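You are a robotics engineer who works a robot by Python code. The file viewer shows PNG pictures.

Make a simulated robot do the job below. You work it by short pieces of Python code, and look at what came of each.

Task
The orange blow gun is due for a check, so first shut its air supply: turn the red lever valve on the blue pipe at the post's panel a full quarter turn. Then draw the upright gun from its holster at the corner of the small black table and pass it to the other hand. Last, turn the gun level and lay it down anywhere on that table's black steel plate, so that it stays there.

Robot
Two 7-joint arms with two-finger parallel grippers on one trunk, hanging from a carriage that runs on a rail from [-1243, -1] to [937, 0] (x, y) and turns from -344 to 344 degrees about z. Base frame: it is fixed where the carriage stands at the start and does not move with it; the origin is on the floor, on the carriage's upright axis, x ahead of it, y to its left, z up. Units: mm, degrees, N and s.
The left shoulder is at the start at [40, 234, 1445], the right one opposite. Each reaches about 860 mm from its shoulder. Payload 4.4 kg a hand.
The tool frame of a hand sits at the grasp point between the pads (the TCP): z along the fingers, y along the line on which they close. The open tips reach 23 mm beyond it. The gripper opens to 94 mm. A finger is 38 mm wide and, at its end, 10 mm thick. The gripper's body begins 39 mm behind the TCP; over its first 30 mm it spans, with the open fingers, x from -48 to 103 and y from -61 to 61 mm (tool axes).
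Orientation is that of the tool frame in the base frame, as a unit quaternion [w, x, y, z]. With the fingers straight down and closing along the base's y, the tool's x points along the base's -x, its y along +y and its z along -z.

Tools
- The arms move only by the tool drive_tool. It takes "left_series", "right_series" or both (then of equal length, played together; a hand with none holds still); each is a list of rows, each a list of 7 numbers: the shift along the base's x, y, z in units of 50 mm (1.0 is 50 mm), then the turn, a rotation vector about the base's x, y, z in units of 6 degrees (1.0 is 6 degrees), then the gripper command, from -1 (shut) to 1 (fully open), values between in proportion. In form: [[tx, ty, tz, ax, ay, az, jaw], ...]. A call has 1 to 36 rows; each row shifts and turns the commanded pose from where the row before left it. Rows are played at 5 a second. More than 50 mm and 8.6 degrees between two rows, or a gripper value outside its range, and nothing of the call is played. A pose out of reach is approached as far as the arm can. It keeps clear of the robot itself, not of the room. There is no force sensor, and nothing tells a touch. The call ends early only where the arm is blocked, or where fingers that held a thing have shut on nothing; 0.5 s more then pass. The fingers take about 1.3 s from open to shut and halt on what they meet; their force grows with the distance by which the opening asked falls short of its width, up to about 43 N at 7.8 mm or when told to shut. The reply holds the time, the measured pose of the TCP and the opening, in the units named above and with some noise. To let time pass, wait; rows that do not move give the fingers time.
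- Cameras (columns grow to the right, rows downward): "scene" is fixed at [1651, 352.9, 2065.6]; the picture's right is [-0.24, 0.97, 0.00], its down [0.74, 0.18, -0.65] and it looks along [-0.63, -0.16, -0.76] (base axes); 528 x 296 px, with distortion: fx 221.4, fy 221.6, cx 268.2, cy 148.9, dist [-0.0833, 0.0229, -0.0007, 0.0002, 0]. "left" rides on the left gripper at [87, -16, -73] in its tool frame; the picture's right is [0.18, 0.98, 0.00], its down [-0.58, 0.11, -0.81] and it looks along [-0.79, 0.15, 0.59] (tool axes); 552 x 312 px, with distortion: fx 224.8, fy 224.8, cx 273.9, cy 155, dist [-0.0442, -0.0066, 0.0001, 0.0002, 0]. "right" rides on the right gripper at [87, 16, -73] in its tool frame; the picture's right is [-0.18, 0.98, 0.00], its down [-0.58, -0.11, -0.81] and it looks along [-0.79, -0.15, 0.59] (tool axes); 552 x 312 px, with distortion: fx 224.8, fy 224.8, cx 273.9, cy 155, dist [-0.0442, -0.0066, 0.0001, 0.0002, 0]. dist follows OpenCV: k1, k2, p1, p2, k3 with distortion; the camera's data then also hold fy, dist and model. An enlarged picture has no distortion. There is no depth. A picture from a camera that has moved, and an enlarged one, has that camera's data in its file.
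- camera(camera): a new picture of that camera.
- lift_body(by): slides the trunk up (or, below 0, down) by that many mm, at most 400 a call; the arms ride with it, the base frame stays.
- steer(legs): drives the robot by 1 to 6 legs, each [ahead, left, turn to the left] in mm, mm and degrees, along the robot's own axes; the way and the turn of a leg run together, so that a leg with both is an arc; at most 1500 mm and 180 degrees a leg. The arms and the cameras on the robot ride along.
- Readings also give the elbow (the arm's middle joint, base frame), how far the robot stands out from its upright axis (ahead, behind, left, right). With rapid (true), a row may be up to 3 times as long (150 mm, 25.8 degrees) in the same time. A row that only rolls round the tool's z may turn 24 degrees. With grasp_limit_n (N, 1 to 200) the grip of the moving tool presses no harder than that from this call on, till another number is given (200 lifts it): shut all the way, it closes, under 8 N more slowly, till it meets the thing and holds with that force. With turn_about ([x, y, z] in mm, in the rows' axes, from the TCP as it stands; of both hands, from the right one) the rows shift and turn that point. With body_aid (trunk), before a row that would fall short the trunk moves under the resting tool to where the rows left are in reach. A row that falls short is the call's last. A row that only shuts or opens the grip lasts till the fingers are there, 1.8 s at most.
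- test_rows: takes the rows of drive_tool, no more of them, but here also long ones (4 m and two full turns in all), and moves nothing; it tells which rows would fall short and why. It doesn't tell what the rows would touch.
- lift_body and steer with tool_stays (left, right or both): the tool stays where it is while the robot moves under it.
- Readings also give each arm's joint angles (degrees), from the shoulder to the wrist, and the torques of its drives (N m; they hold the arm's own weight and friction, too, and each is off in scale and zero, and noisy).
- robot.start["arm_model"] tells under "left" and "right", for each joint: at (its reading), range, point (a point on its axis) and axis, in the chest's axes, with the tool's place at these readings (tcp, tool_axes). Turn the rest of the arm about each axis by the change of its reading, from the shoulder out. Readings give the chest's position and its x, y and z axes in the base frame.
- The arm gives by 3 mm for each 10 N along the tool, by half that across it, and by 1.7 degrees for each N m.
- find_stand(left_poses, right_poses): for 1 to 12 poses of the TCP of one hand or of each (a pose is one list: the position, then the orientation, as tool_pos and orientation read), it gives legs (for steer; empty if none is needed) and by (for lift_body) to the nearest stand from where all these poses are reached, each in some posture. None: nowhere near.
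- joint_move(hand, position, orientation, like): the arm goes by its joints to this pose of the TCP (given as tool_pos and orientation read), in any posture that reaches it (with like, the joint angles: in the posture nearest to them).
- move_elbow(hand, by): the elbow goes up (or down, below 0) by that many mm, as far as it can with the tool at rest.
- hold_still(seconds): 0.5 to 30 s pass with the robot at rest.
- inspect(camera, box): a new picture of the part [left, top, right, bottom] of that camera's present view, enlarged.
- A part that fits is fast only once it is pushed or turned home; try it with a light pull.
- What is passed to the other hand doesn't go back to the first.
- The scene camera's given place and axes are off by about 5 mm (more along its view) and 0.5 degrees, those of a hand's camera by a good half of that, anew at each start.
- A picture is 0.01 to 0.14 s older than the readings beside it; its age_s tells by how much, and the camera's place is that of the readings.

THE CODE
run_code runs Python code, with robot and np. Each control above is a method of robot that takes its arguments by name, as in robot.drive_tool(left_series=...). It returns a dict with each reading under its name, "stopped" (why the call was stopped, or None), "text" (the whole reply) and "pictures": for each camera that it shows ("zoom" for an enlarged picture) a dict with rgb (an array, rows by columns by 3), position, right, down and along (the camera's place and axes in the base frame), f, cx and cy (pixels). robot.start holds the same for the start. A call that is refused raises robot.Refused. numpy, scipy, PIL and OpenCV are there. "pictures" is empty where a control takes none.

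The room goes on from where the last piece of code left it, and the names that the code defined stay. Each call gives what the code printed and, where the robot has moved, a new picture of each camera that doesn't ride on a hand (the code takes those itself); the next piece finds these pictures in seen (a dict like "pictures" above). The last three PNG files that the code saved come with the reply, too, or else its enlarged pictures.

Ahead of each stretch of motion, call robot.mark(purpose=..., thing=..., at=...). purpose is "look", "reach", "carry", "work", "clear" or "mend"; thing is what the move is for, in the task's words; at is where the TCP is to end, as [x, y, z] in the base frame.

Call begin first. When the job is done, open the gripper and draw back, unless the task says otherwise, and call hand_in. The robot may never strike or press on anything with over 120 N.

Request:
begin()

```text
The code runs in /workdir/runs/start0.
t: 0.0
left_tool_pos: [611.8, -51.6, 1444.7]
left_orientation: [-0.001, -0.001, 1.0, 0.0]
left_width: 94.0
left_joint angles: [97.0, -3.6, -70.1, 50.9, 83.1, -109.5, 54.6]
left_joint torques: [25.11, -0.11, 7.23, 1.85, 0.15, -0.26, -0.05]
left_elbow: [406.3, 182.8, 1500.6]
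right_tool_pos: [305.2, -441.5, 1433.5]
right_orientation: [0.0, 0.0, 1.0, 0.001]
right_width: 93.9
right_joint angles: [28.8, 104.7, -9.0, 127.4, -67.1, 97.9, -145.9]
right_joint torques: [5.36, 13.27, 8.4, -3.81, 0.07, -0.25, 0.01]
right_elbow: [24.9, -596.0, 1536.6]
trunk travel left (down, up): [-582.0, 188.0]
robot x, y, heading: [-2.0, 1.2, -0.2]
stands out: [666.0, 94.0, 295.0, 677.0]
chest position: [-0.4, -0.1, 1444.9]
chest axes: [[1.0, 0.0, 0.0], [0.0, 1.0, 0.0], [0.0, 0.0, 1.0]]
at 0 s; pictures: scene
```

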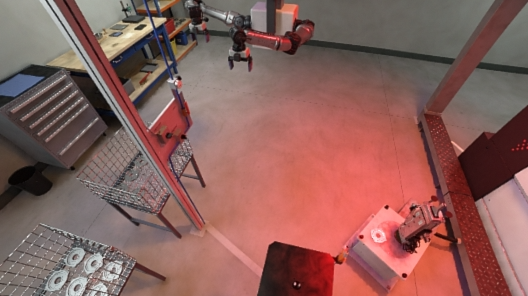

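```python
from PIL import Image
import cv2, json
print({k:v for k,v in robot.start.items() if k not in('pictures','text')})
def save(p,name,scale=1):
    im=Image.fromarray(np.asarray(p['rgb']).astype(np.uint8))
    if scale!=1: im=im.resize((int(im.width*scale),int(im.height*scale)),Image.LANCZOS)
    im.save(name)
p=robot.start['pictures']['scene']
print({k:v for k,v in p.items() if k!='rgb'})
save(p,'a.png',3)
z1=robot.inspect(camera='scene',box=[130,60,230,170])['pictures']['zoom']
print({k:v for k,v in z1.items() if k!='rgb'}, z1['rgb'].shape)
save(z1,'b.png')
z2=robot.inspect(camera='scene',box=[250,215,370,296])['pictures']['zoom']
save(z2,'c.png')
```

```text
{'stopped': None, 't': 0.0, 'left_tool_pos': [611.8, -51.6, 1444.7], 'left_orientation': [-0.001, -0.001, 1.0, 0.0], 'left_width': 94.0, 'left_joint angles': [97.0, -3.6, -70.1, 50.9, 83.1, -109.5, 54.6], 'left_joint torques': [25.11, -0.11, 7.23, 1.85, 0.15, -0.26, -0.05], 'left_elbow': [406.3, 182.8, 1500.6], 'right_tool_pos': [305.2, -441.5, 1433.5], 'right_orientation': [0.0, 0.0, 1.0, 0.001], 'right_width': 93.9, 'right_joint angles': [28.8, 104.7, -9.0, 127.4, -67.1, 97.9, -145.9], 'right_joint torques': [5.36, 13.27, 8.4, -3.81, 0.07, -0.25, 0.01], 'right_elbow': [24.9, -596.0, 1536.6], 'trunk travel left (down, up)': [-582.0, 188.0], 'robot x, y, heading': [-2.0, 1.2, -0.2], 'stands out': [666.0, 94.0, 295.0, 677.0], 'chest position': [-0.4, -0.1, 1444.9], 'chest axes': [[1.0, 0.0, 0.0], [0.0, 1.0, 0.0], [0.0, 0.0, 1.0]], 'arm_model': {'left': {'at': [97.0, -3.57, -70.11, 50.94, 83.07, -109.46, 54.64], 'range': [[-66.0, 170.0], [-23.0, 147.0], [-147.0, 147.0], [2.0, 144.0], [-164.0, 164.0], [-115.0, 115.0], [-172.0, 172.0]], 'point': [[40.0, 161.4, 0.0], [40.0, 234.3, 0.0], [151.3, 227.4, 13.7], [407.9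, 181.7, 55.9], [490.9, 118.7, 87.0], [611.9, -51.3, 160.8], [611.9, -51.3, 105.8]], 'axis': [[0.0, -1.0, 0.0], [-0.1218, 0.0, 0.9926], [-0.9906, 0.0622, -0.1216], [0.0935, -0.3395, -0.9359], [-0.5469, 0.768, -0.3333], [-0.8146, -0.58, 0.0002], [0.0001, 0.0001, 1.0]], 'slides': [False, False, False, False, False, False, False], 'tcp': [611.9, -51.3, -1.2], 'tool_axes': [[-1.0, -0.0016, 0.0001], [-0.0016, 1.0, -0.0001], [-0.0001, -0.0001, -1.0]]}, 'right': {'at': [28.79, 104.75, -9.02, 127.4, -67.1, 97.87, -145.88], 'range': [[-66.0, 170.0], [-23.0, 147.0], [-147.0, 147.0], [2.0, 144.0], [-164.0, 164.0], [-115.0, 115.0], [-172.0, 172.0]], 'point': [[40.0, -161.4, 0.0], [40.0, -234.4, 0.0], [26.2, -343.0, 25.1], [23.4, -597.8, 94.3], [123.6, -564.7, 120.6], [305.1, -441.7, 150.9], [305.1, -441.7, 95.9]], 'axis': [[0.0, -1.0, 0.0], [-0.8764, 0.0, -0.4817], [-0.1226, -0.967, 0.2231], [-0.3227, 0.2515, 0.9125], [0.82, 0.5557, 0.1369], [-0.561, 0.8278, 0.0], [0.0, -0.0001, -1.0]], 'slides': [False, False, False, False, False, False, False], 'tcp': [305.1, -441.7, -11.1], 'tool_axes': [[-1.0, 0.0, 0.0], [0.0, 1.0, -0.0001], [0.0, -0.0001, -1.0]]}}}
{'position': array([1651. ,  352.9, 2065.6]), 'right': array([-0.2412,  0.9705,  0.    ]), 'down': array([ 0.741 ,  0.1841, -0.6458]), 'along': array([-0.6267, -0.1558, -0.7635]), 'f': 221.4, 'cx': 268.2, 'cy': 148.9, 'fy': 221.6, 'dist': array([-0.0833,  0.0229, -0.0007,  0.0002,  0.    ]), 'model': 'radial', 'age_s': 0.019}
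{'position': array([1651. ,  352.9, 2065.6]), 'right': array([-0.2412,  0.9705,  0.    ]), 'down': array([ 0.741 ,  0.1841, -0.6458]), 'along': array([-0.6267, -0.1558, -0.7635]), 'f': 573.4, 'cx': 500.2, 'cy': 239.6, 'age_s': 0.019} (296, 528, 3)
at 0 s; pictures: a.png, b.png, c.png
```

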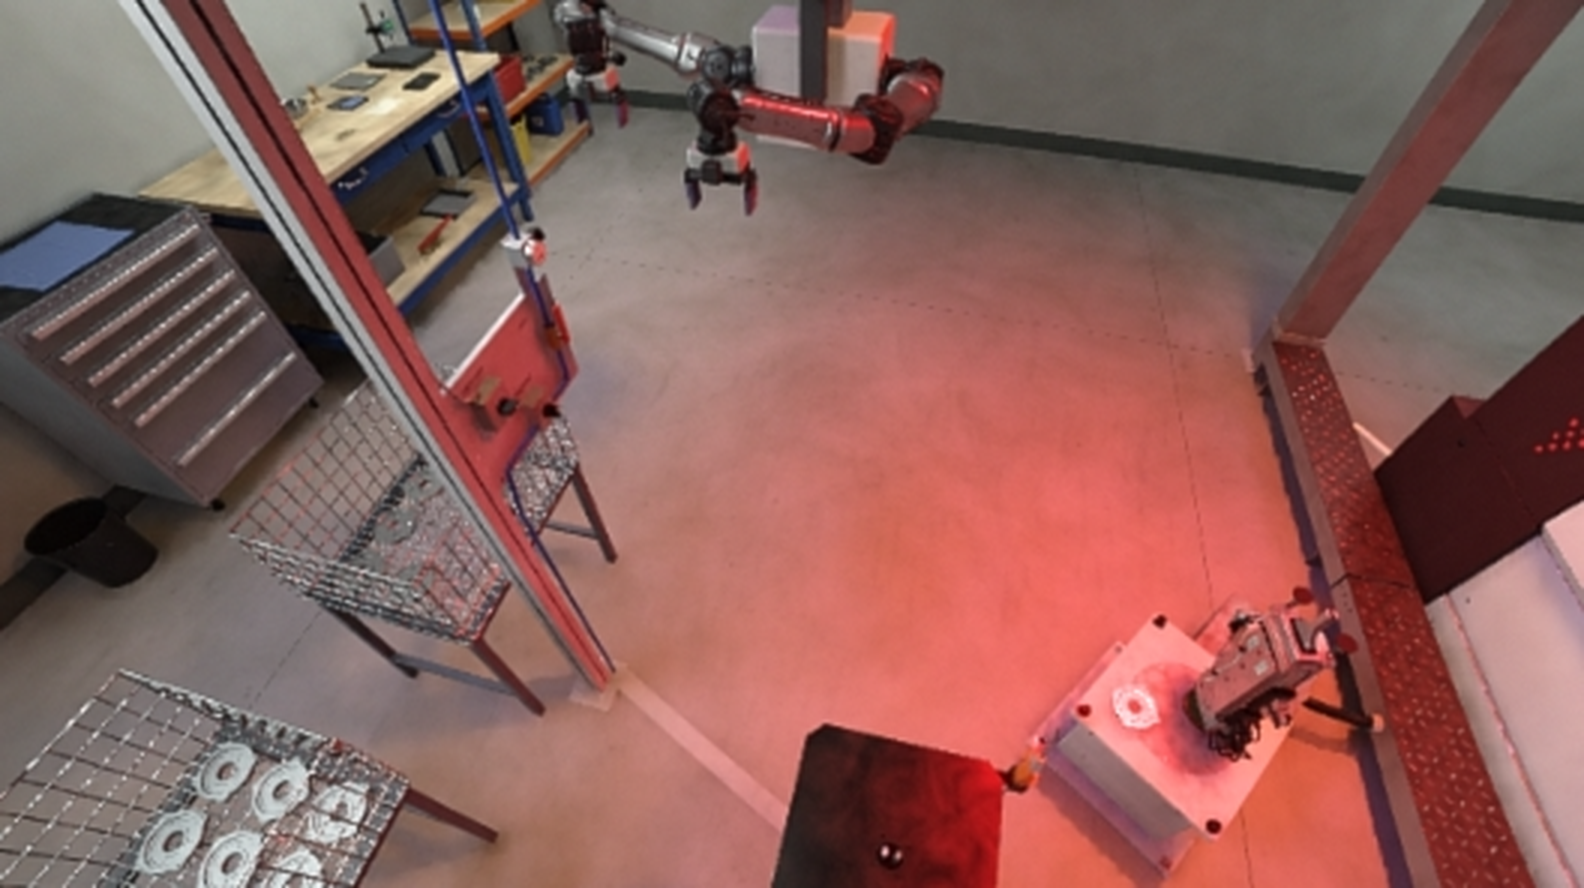

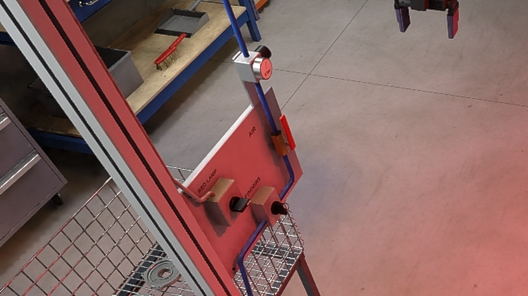

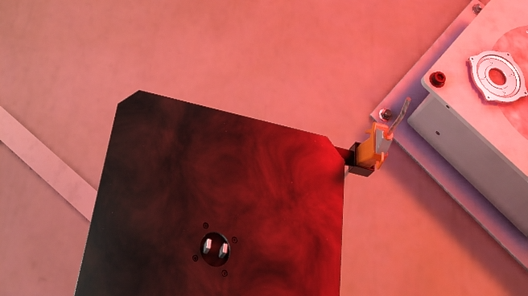

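```python
zv=robot.inspect(camera='scene',box=[165,90,205,130])['pictures']['zoom']
print({k:v for k,v in zv.items() if k!='rgb'})
save(zv,'a.png',2.5)
zg=robot.inspect(camera='scene',box=[320,238,364,272])['pictures']['zoom']
print({k:v for k,v in zg.items() if k!='rgb'})
save(zg,'b.png',2.5)
l0=robot.camera(camera='left')['pictures']['left']; r0=robot.camera(camera='right')['pictures']['right']
Image.fromarray(np.vstack([l0['rgb'],r0['rgb']]).astype(np.uint8)).resize((1104,1248),Image.LANCZOS).save('c.png')
for p in (l0,r0): print({k:v for k,v in p.items() if k!='rgb'})
```

```text
{'position': array([1651. ,  352.9, 2065.6]), 'right': array([-0.2412,  0.9705,  0.    ]), 'down': array([ 0.741 ,  0.1841, -0.6458]), 'along': array([-0.6267, -0.1558, -0.7635]), 'f': 1590.0, 'cx': 872.0, 'cy': 432.4, 'age_s': 0.019}
{'position': array([1651. ,  352.9, 2065.6]), 'right': array([-0.2412,  0.9705,  0.    ]), 'down': array([ 0.741 ,  0.1841, -0.6458]), 'along': array([-0.6267, -0.1558, -0.7635]), 'f': 1752.9, 'cx': -339.4, 'cy': -718.0, 'age_s': 0.019}
{'position': array([ 524.4,  -67.9, 1517.8]), 'right': array([-0.1846,  0.9828,  0.001 ]), 'down': array([0.5819, 0.1086, 0.8059]), 'along': array([ 0.792 ,  0.1493, -0.592 ]), 'f': 224.8, 'cx': 273.9, 'cy': 155.0, 'fy': 224.8, 'dist': array([-0.0442, -0.0066,  0.0001,  0.0002,  0.    ]), 'model': 'radial', 'age_s': 0.029}
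{'position': array([ 218.2, -425.7, 1507.5]), 'right': array([1.841e-01, 9.829e-01, 6.000e-04]), 'down': array([ 0.5812, -0.1093,  0.8064]), 'along': array([ 0.7927, -0.1481, -0.5914]), 'f': 224.8, 'cx': 273.9, 'cy': 155.0, 'fy': 224.8, 'dist': array([-0.0442, -0.0066,  0.0001,  0.0002,  0.    ]), 'model': 'radial', 'age_s': 0.036}
at 0 s; pictures: a.png, b.png, c.png
```

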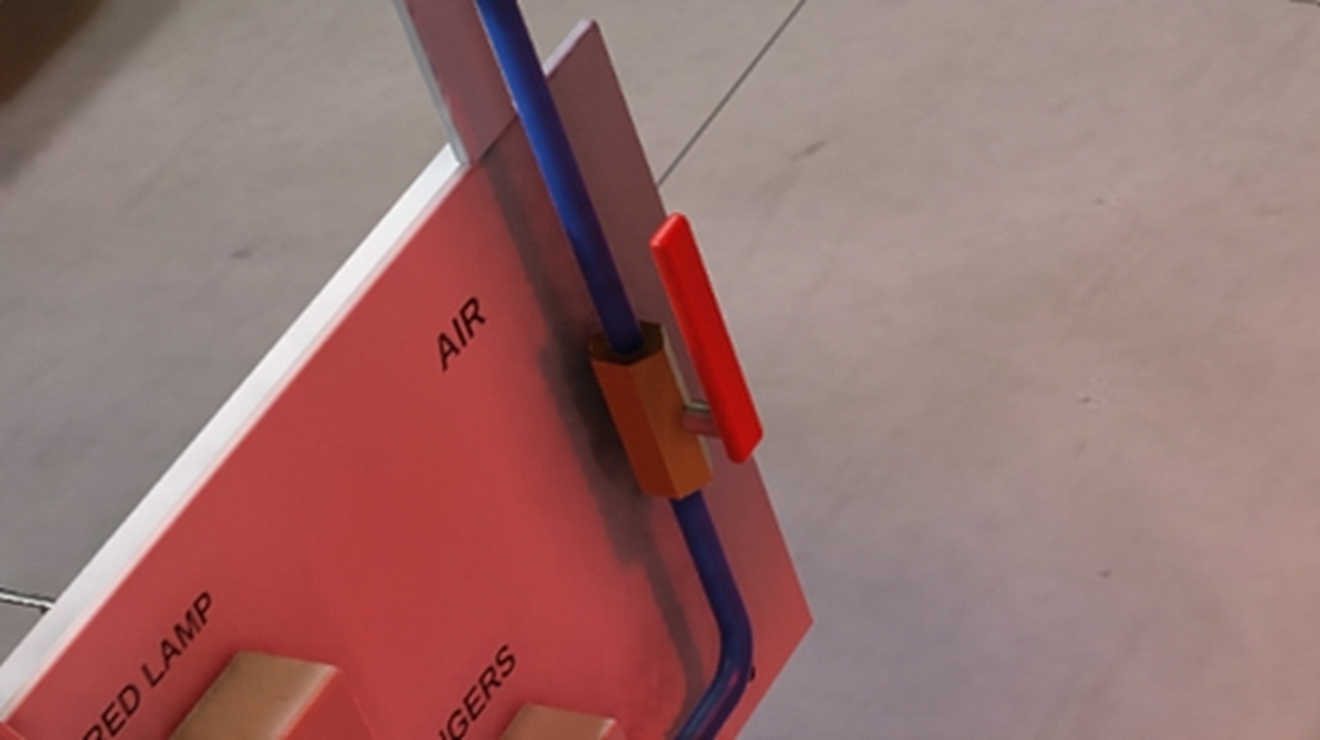

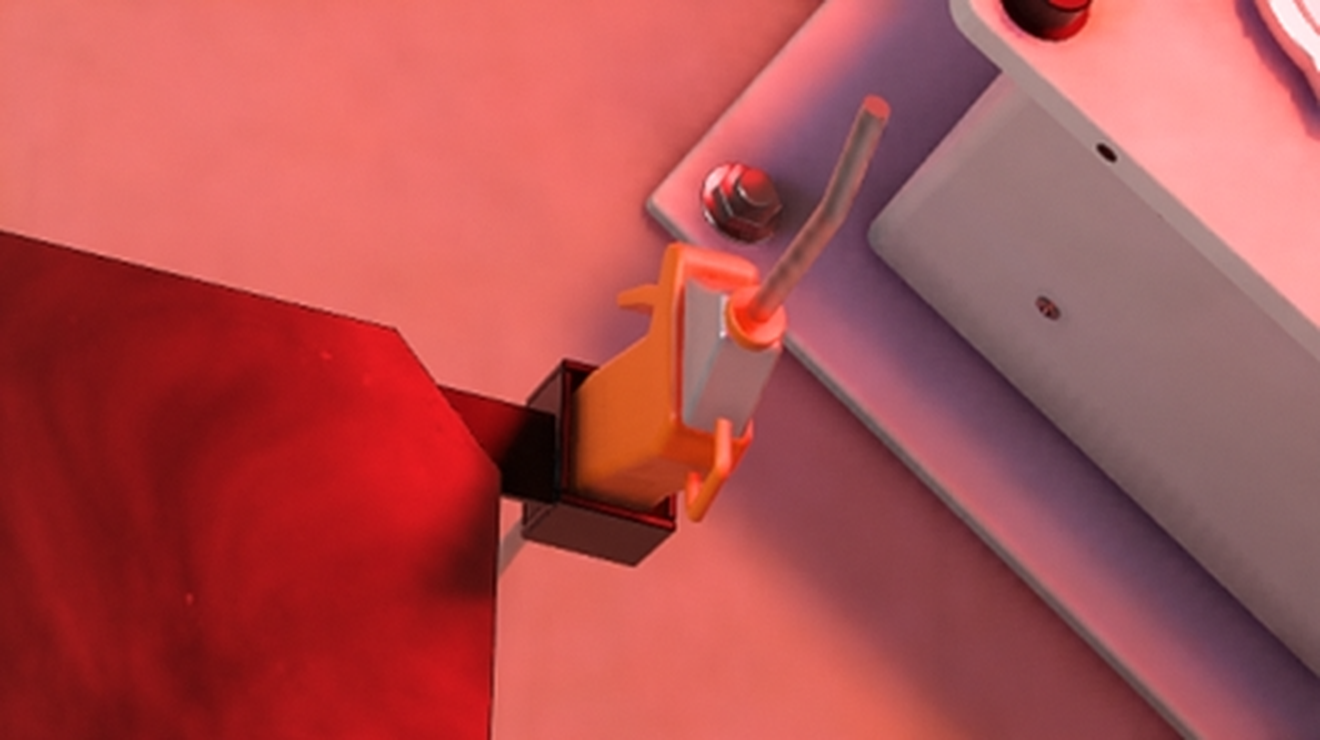

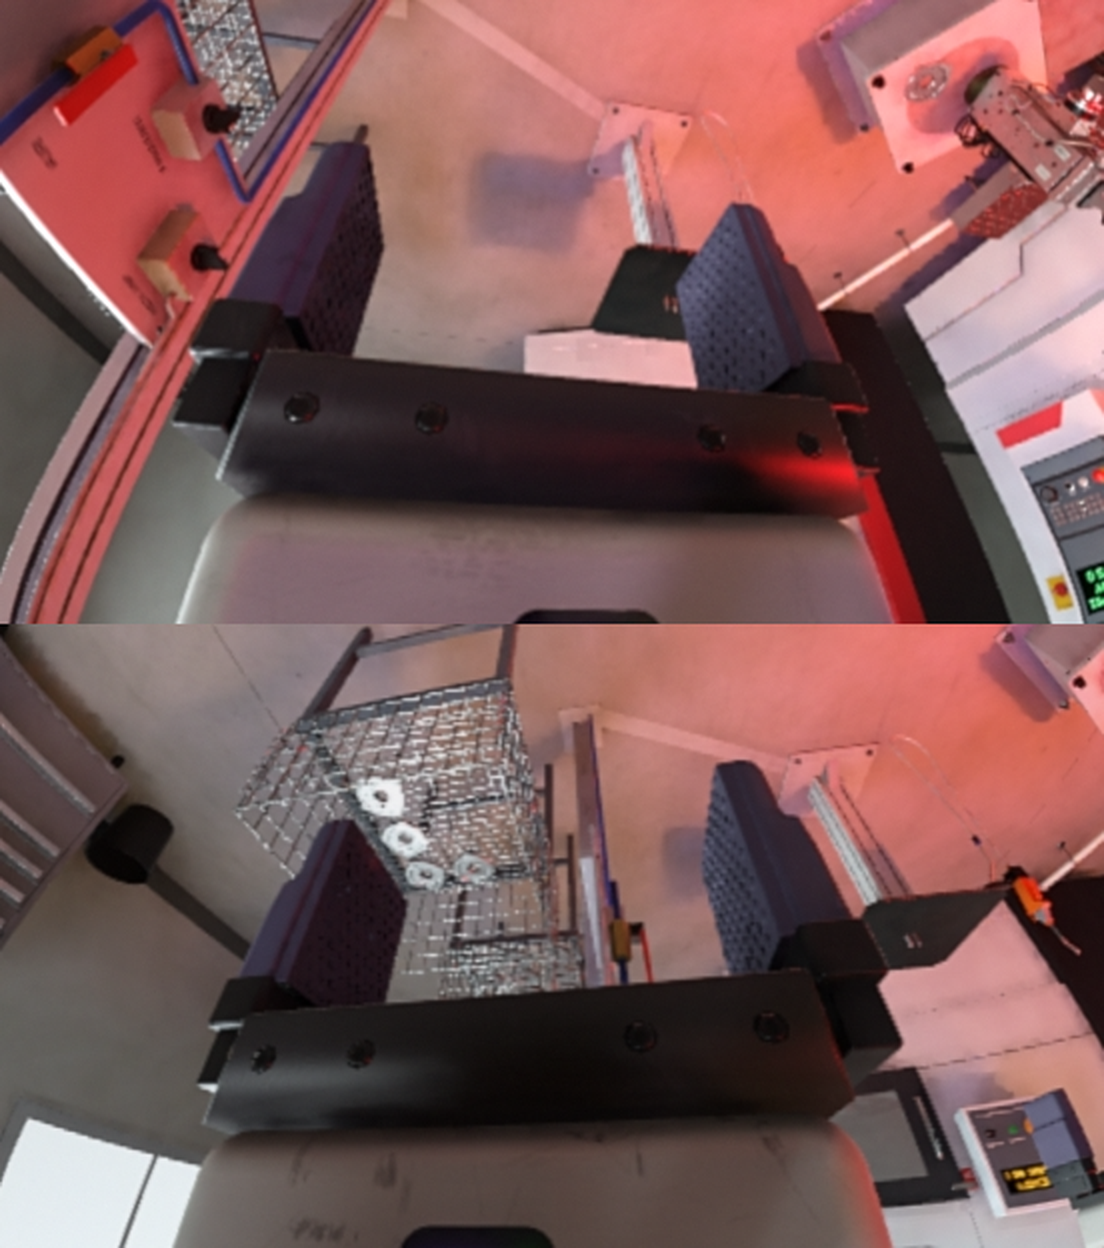

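```python
lv=robot.inspect(camera='left',box=[10,0,90,70])['pictures']['zoom']
rv=robot.inspect(camera='right',box=[285,125,345,185])['pictures']['zoom']
rg=robot.inspect(camera='right',box=[470,90,552,170])['pictures']['zoom']
save(lv,'a.png',2.5);save(rv,'b.png',2.5);save(rg,'c.png',2.5)
for p in (lv,rv,rg): print({k:v for k,v in p.items() if k!='rgb'},p['rgb'].shape)
```

```text
{'position': array([ 524.4,  -67.9, 1517.8]), 'right': array([-0.1846,  0.9828,  0.001 ]), 'down': array([0.5819, 0.1086, 0.8059]), 'along': array([ 0.792 ,  0.1493, -0.592 ]), 'f': 731.1, 'cx': 1103.1, 'cy': 604.0, 'age_s': 0.029} (315, 552, 3)
{'position': array([ 218.2, -425.7, 1507.5]), 'right': array([1.841e-01, 9.829e-01, 6.000e-04]), 'down': array([ 0.5812, -0.1093,  0.8064]), 'along': array([ 0.7927, -0.1481, -0.5914]), 'f': 1170.1, 'cx': 61.1, 'cy': 157.2, 'age_s': 0.036} (315, 552, 3)
{'position': array([ 218.2, -425.7, 1507.5]), 'right': array([1.841e-01, 9.829e-01, 6.000e-04]), 'down': array([ 0.5812, -0.1093,  0.8064]), 'along': array([ 0.7927, -0.1481, -0.5914]), 'f': 780.1, 'cx': -627.0, 'cy': 256.2, 'age_s': 0.036} (315, 552, 3)
at 0 s; pictures: a.png, b.png, c.png
```

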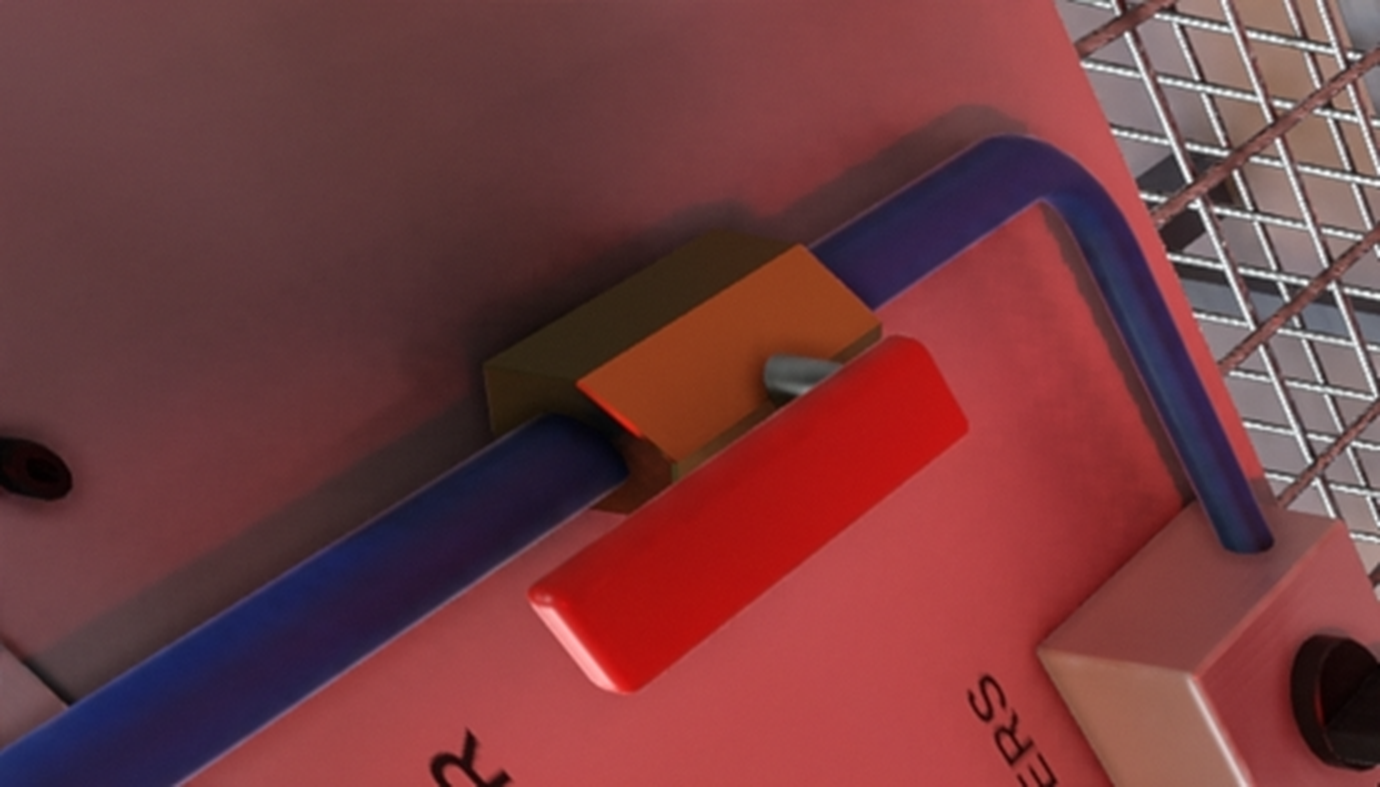

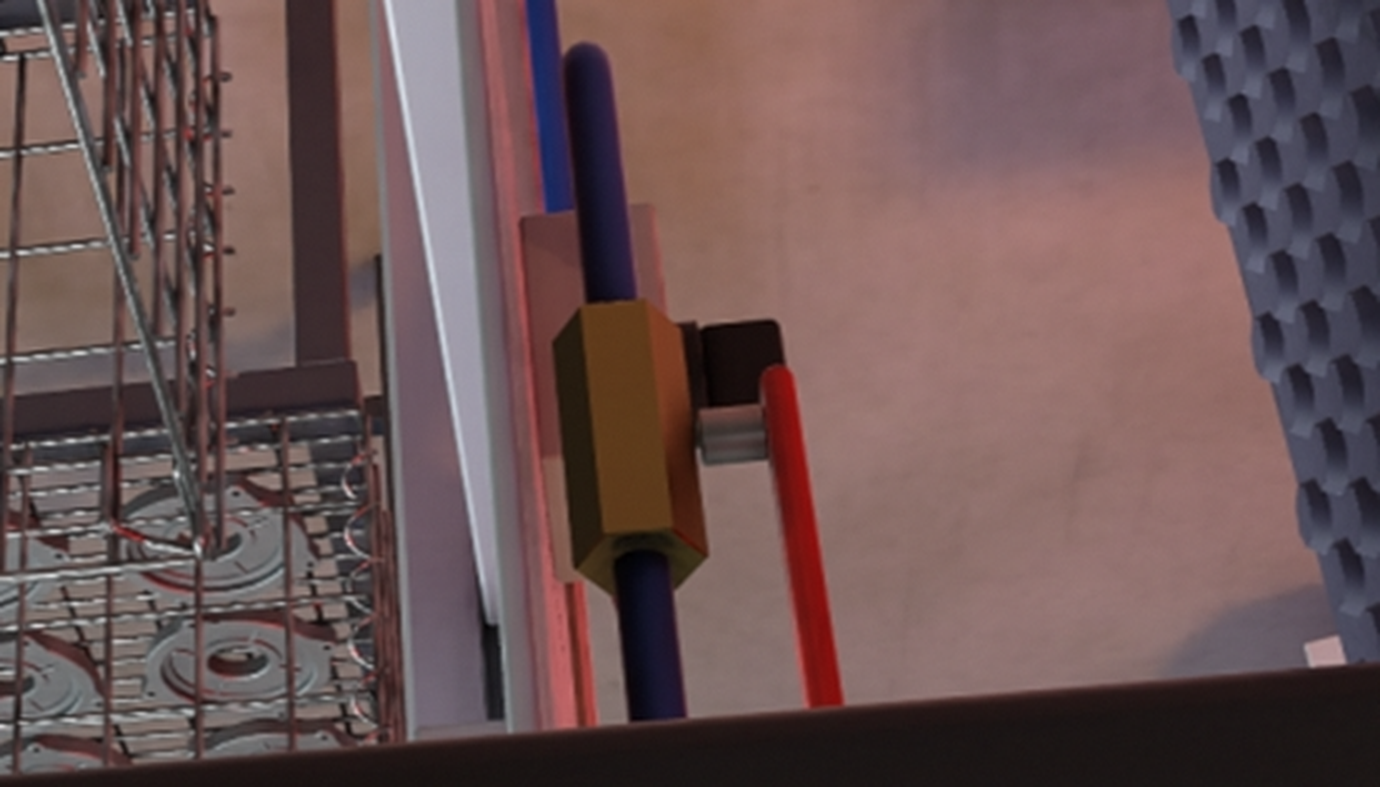

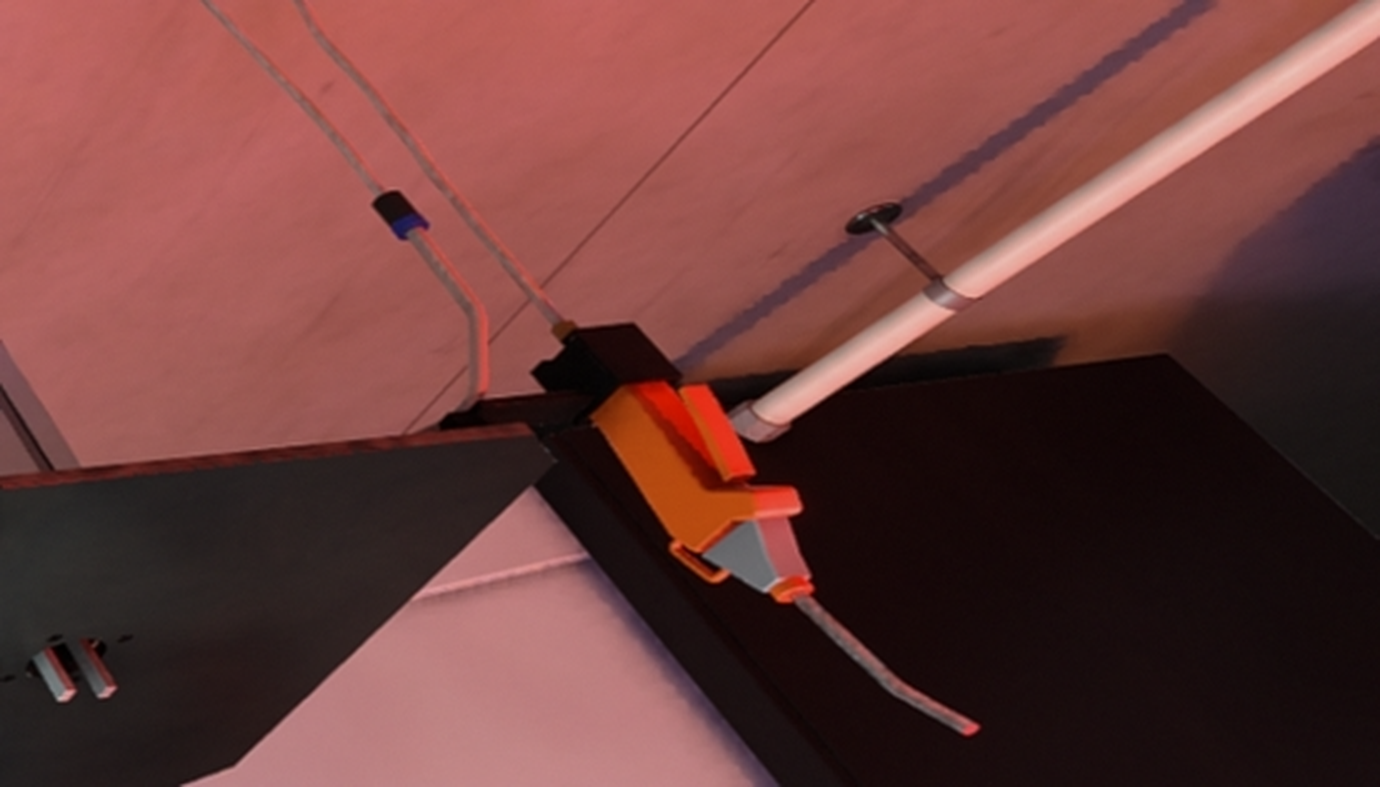

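```python
from scipy.spatial.transform import Rotation as R
from scipy.optimize import least_squares
np.set_printoptions(precision=1,suppress=True,linewidth=160)
def ray(p,U,V,s=1):
    u=(U+0.5)/s-0.5; v=(V+0.5)/s-0.5
    f=p['f']; fy=p.get('fy',f)
    if 'dist' in p and p['dist'] is not None:
        K=np.array([[f,0,p['cx']],[0,fy,p['cy']],[0,0,1]])
        x,y=cv2.undistortPointsIter(np.array([[[u,v]]],float),K,np.array(p['dist'],float),None,None,(cv2.TERM_CRITERIA_COUNT,50,0))[0,0]
    else: x=(u-p['cx'])/f; y=(v-p['cy'])/fy
    d=np.array(p['right'])*x+np.array(p['down'])*y+np.array(p['along'])
    return np.array(p['position'],float), d/np.linalg.norm(d)
def proj(p,X,s=1):
    X=np.atleast_2d(np.array(X,float))-p['position']
    z=X@p['along']; x=X@p['right']/z; y=X@p['down']/z
    f=p['f']; fy=p.get('fy',f)
    if 'dist' in p:
        k1,k2,p1,p2,k3=p['dist']; r2=x*x+y*y; c=1+k1*r2+k2*r2**2+k3*r2**3
        x,y=x*c+2*p1*x*y+p2*(r2+2*x*x), y*c+p1*(r2+2*y*y)+2*p2*x*y
    return np.stack([(x*f+p['cx']+0.5)*s-0.5,(y*fy+p['cy']+0.5)*s-0.5],1)
def tri(*rs):
    A=np.zeros((3,3));b=np.zeros(3)
    for o,d in rs:
        M=np.eye(3)-np.outer(d,d);A+=M;b+=M@o
    X=np.linalg.solve(A,b)
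    return X,np.array([np.linalg.norm(np.cross(X-o,d)) for o,d in rs])
def onplane(r,n,c):
    o,d=r; n=np.array(n,float); return o+d*(c-o@n)/(d@n)
S=2.5
print('lever top',tri(ray(zv,667,228,S),ray(lv,580,642,S)))
print('lever top c1',tri(ray(zv,680,216,S),ray(lv,540,595,S)))
print('lever top c2',tri(ray(zv,660,246,S),ray(lv,628,690,S)))
print('lever bot',tri(ray(zv,750,447,S),ray(lv,940,378,S),ray(rv,776,370,S)))
print('lever bot c2',tri(ray(zv,742,462,S),ray(lv,968,428,S)))
print('stem base',tri(ray(zv,692,418,S),ray(lv,778,378,S),ray(rv,700,436,S)))
print('hex top front',tri(ray(zv,663,345,S),ray(lv,675,462,S),ray(rv,708,555,S)))
print('hex top v2',tri(ray(zv,658,323,S),ray(lv,578,383,S),ray(rv,673,530,S)))
print('hex top v3',tri(ray(lv,485,365,S),ray(rv,603,533,S)))
print('hex bot v2',tri(ray(lv,803,244,S),ray(rv,647,300,S)))
print('hex bot v3',tri(ray(lv,718,231,S),ray(rv,583,305,S)))
print('nozzle tip',tri(ray(zg,876,107,S),ray(rg,970,730,S)))
print('nozzle bend',tri(ray(zg,832,212,S),ray(rg,890,683,S)))
print('nozzle base',tri(ray(zg,760,312,S),ray(rg,798,597,S)))
print('plate c1',tri(ray(zg,396,328,S),ray(rg,530,432,S)))
print('plate c2',tri(ray(zg,500,470,S),ray(rg,557,460,S)))
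```

```text
lever top (array([ 738.2, -385.7, 1238.3]), array([7., 7.]))
lever top c1 (array([ 730.5, -385.5, 1238.1]), array([6.5, 6.5]))
lever top c2 (array([ 746.4, -384.3, 1237.7]), array([6.7, 6.7]))
lever bot (array([ 735.1, -386.7, 1139. ]), array([8.3, 7.7, 4.2]))
lever bot c2 (array([ 745.7, -382.5, 1145. ]), array([6.8, 6.8]))
stem base (array([ 736. , -405.1, 1151.1]), array([7. , 5.9, 2.4]))
hex top front (array([ 736.3, -406. , 1181.6]), array([8.2, 7.3, 3.2]))
hex top v2 (array([ 725.4, -413.3, 1181.4]), array([8.4, 7.1, 2.9]))
hex top v3 (array([ 731.1, -426.9, 1172.8]), array([0.5, 0.5]))
hex bot v2 (array([ 730.8, -411.8, 1113.7]), array([0.8, 0.8]))
hex bot v3 (array([ 731. , -425.9, 1113.5]), array([0.3, 0.3]))
nozzle tip (array([1237.7,  666.8,  975. ]), array([6.7, 6.7]))
nozzle bend (array([1251.1,  667. ,  937.1]), array([7.1, 7.1]))
nozzle base (array([1257.7,  667.2,  876.5]), array([6.4, 6.4]))
plate c1 (array([1246.1,  601.6,  757.1]), array([6.2, 6.2]))
plate c2 (array([1275.5,  631.5,  757.7]), array([5.7, 5.7]))
at 0 s; pictures: none, as the robot has not moved
```

```python
lp=robot.inspect(camera='left',box=[0,0,200,190])['pictures']['zoom']
sp=robot.inspect(camera='scene',box=[140,70,200,165])['pictures']['zoom']
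rt=robot.inspect(camera='right',box=[385,45,552,180])['pictures']['zoom']
save(lp,'a.png',2.5);save(sp,'b.png',2.5);save(rt,'c.png',2.5)
```

```text
at 0 s; pictures: a.png, b.png, c.png
```

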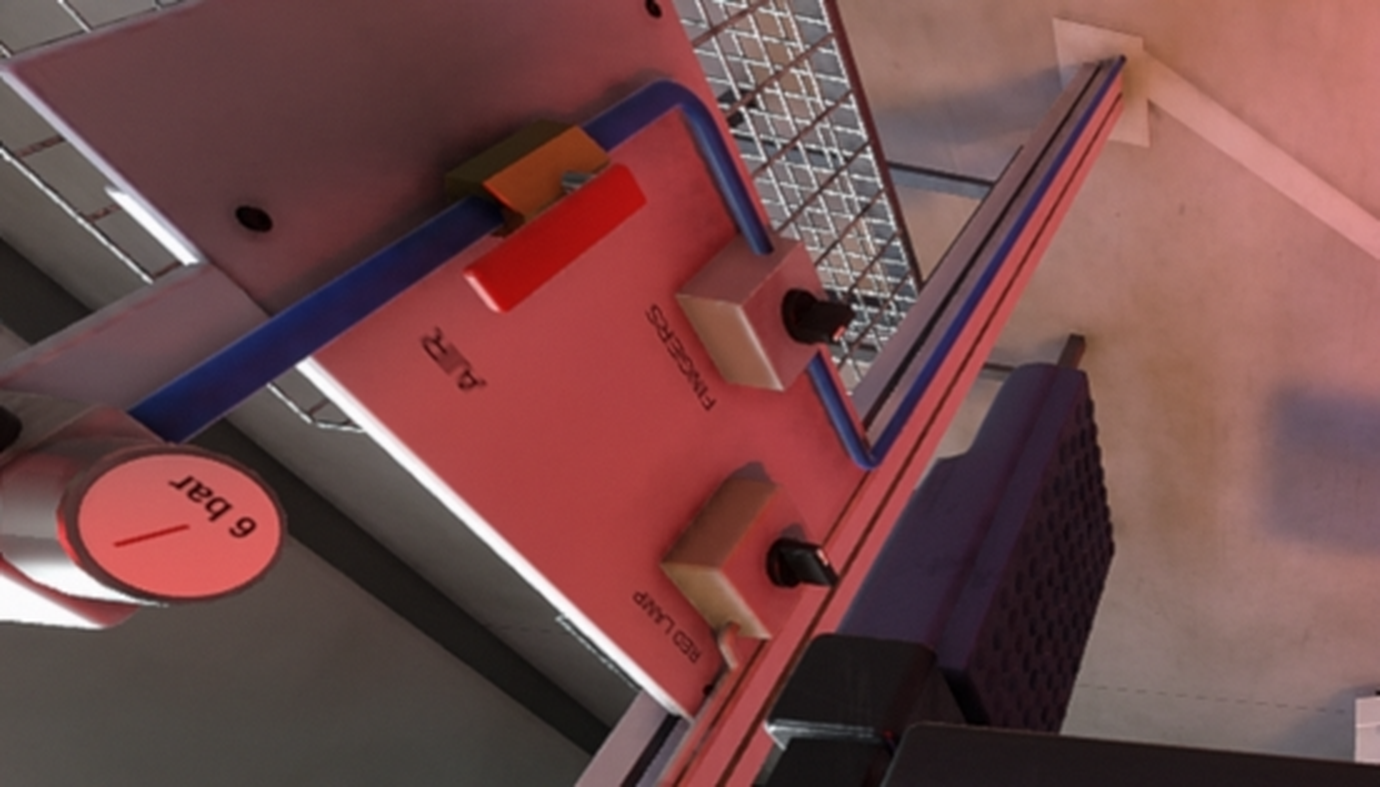

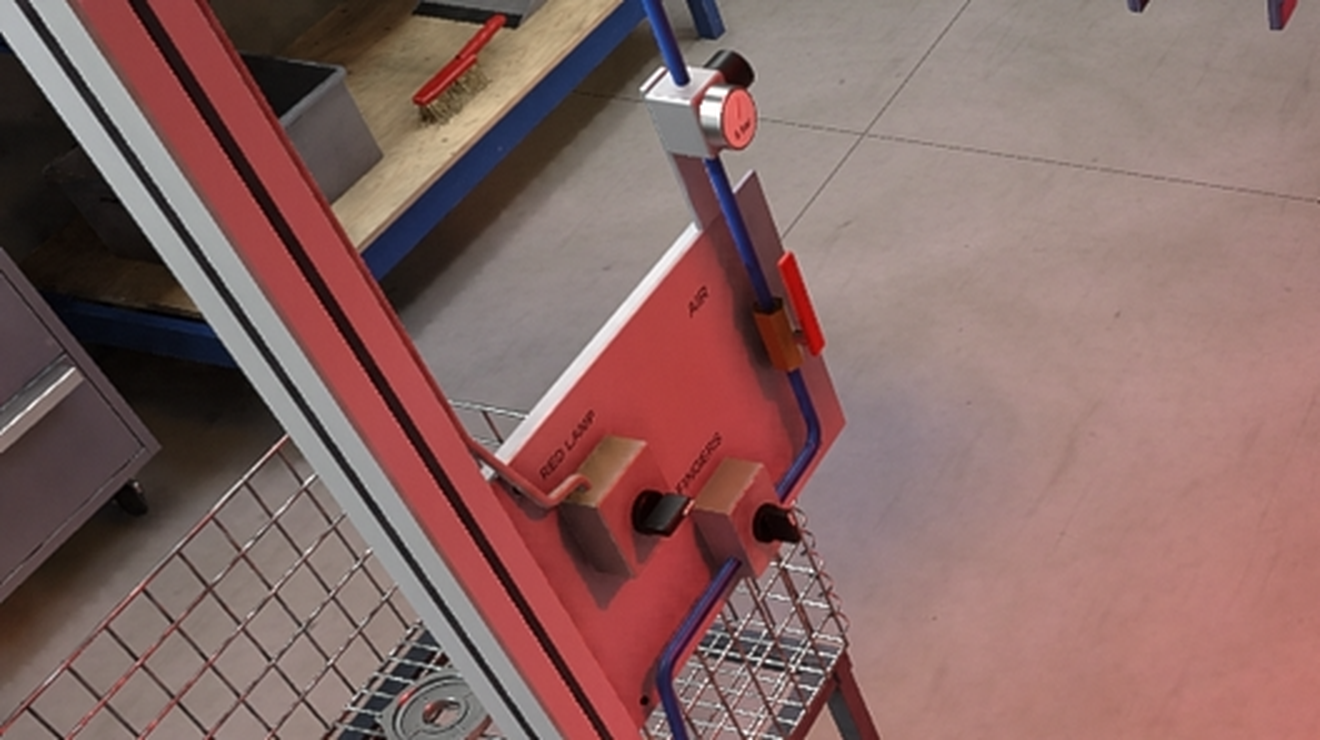

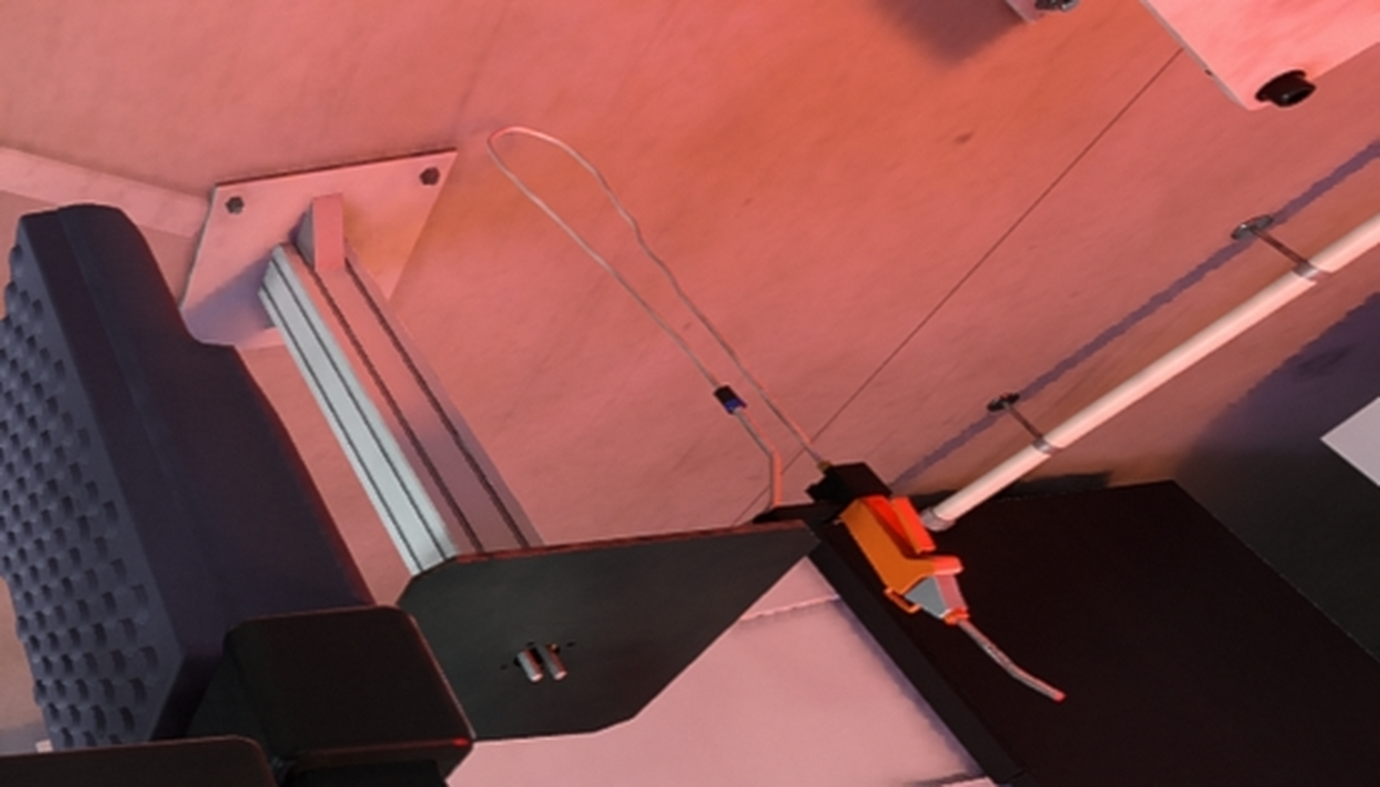

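```python
lt=robot.inspect(camera='left',box=[280,110,360,180])['pictures']['zoom']
st=robot.inspect(camera='scene',box=[250,235,345,296])['pictures']['zoom']
rt2=robot.inspect(camera='right',box=[425,120,515,180])['pictures']['zoom']
save(lt,'a.png',2.5);save(st,'b.png',2.5);save(rt2,'c.png',2.5)
```

```text
at 0 s; pictures: a.png, b.png, c.png
```

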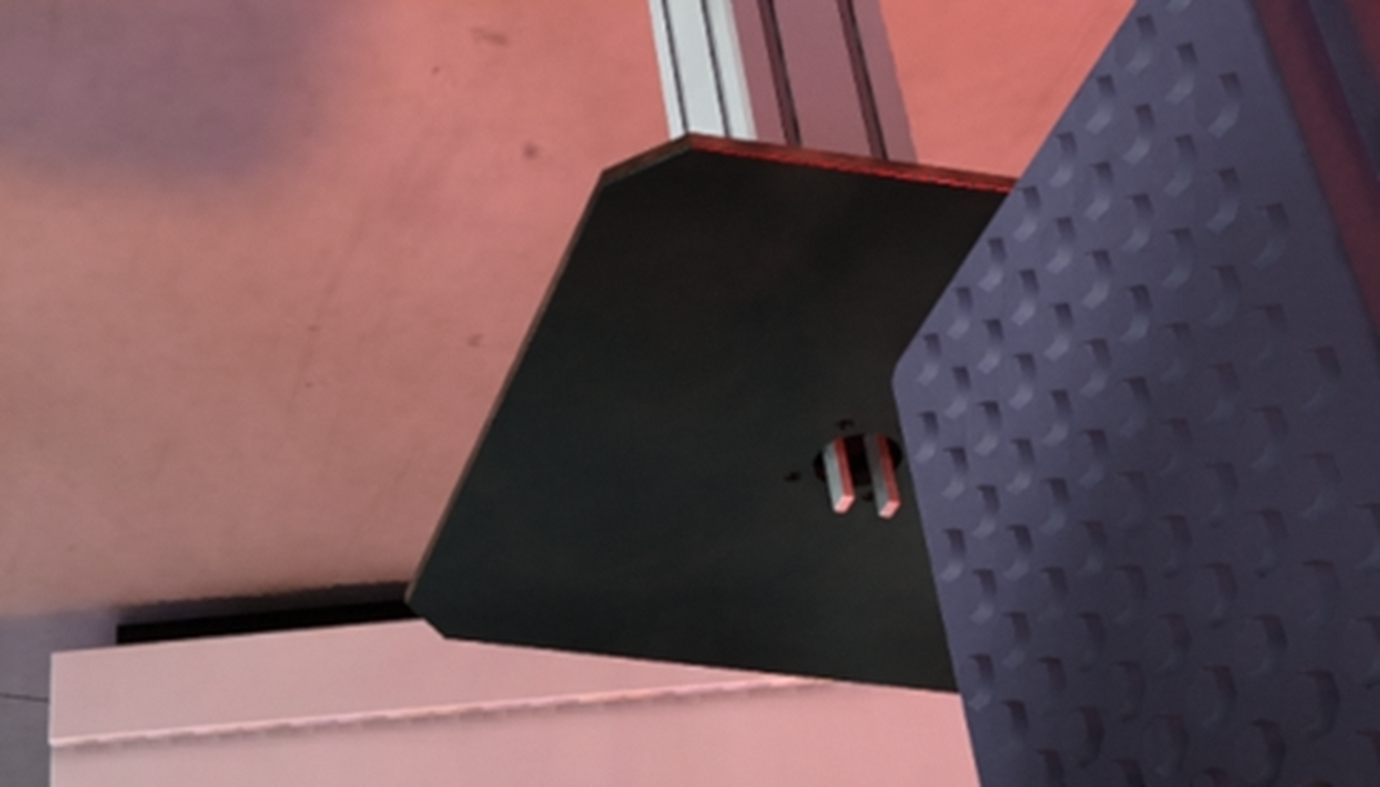

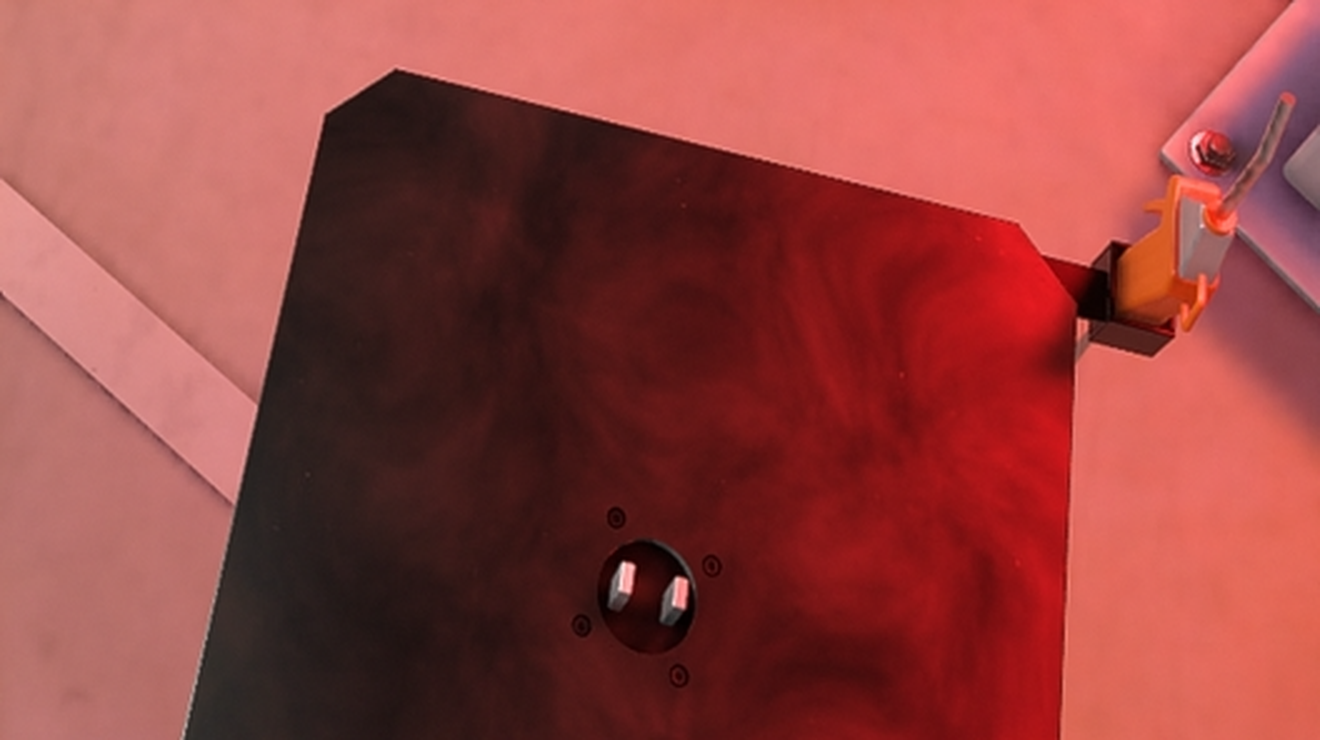

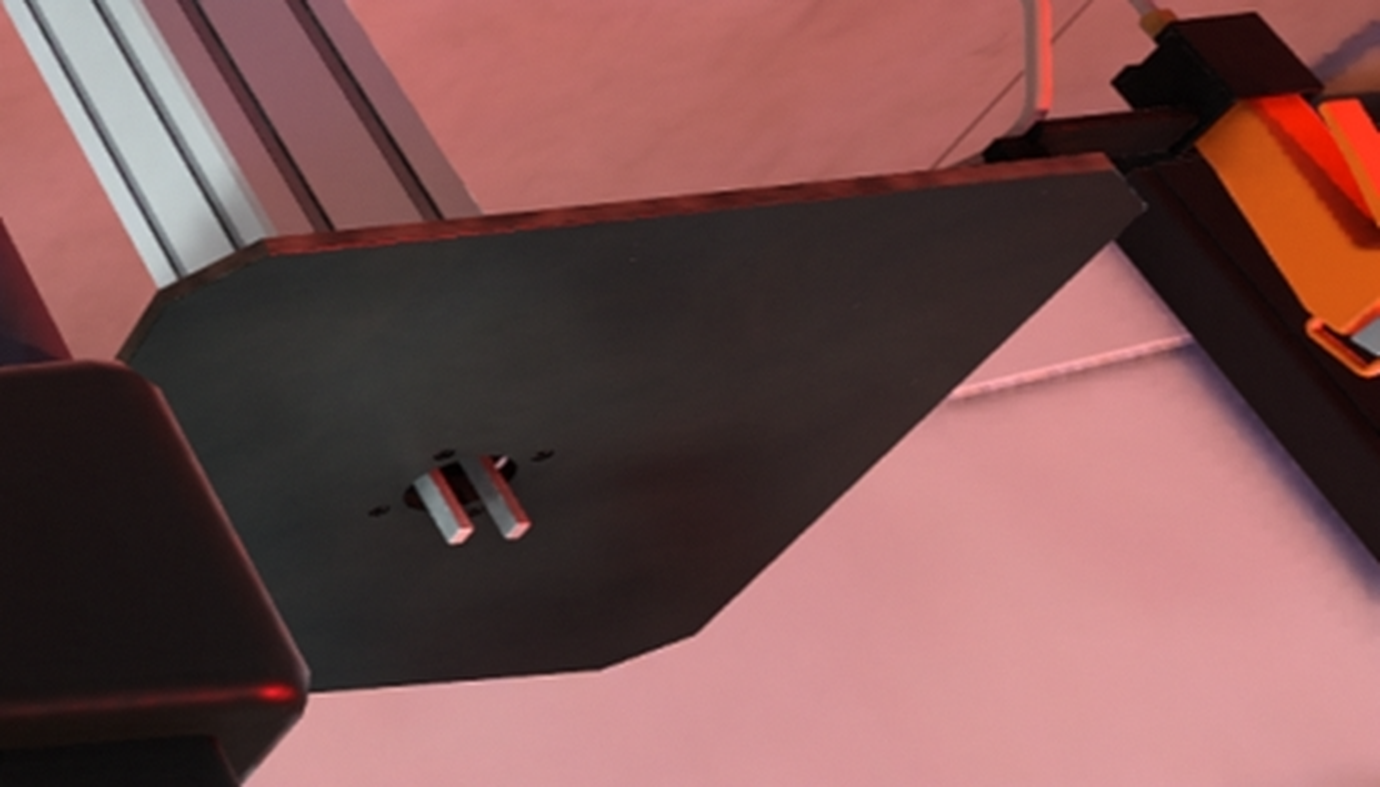

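```python
lm=robot.inspect(camera='left',box=[400,0,530,95])['pictures']['zoom']
sm=robot.inspect(camera='scene',box=[340,200,430,296])['pictures']['zoom']
rm=robot.inspect(camera='right',box=[490,0,552,60])['pictures']['zoom']
save(lm,'a.png',2.5);save(sm,'b.png',2.5);save(rm,'c.png',2.5)
```

```text
at 0 s; pictures: a.png, b.png, c.png
```

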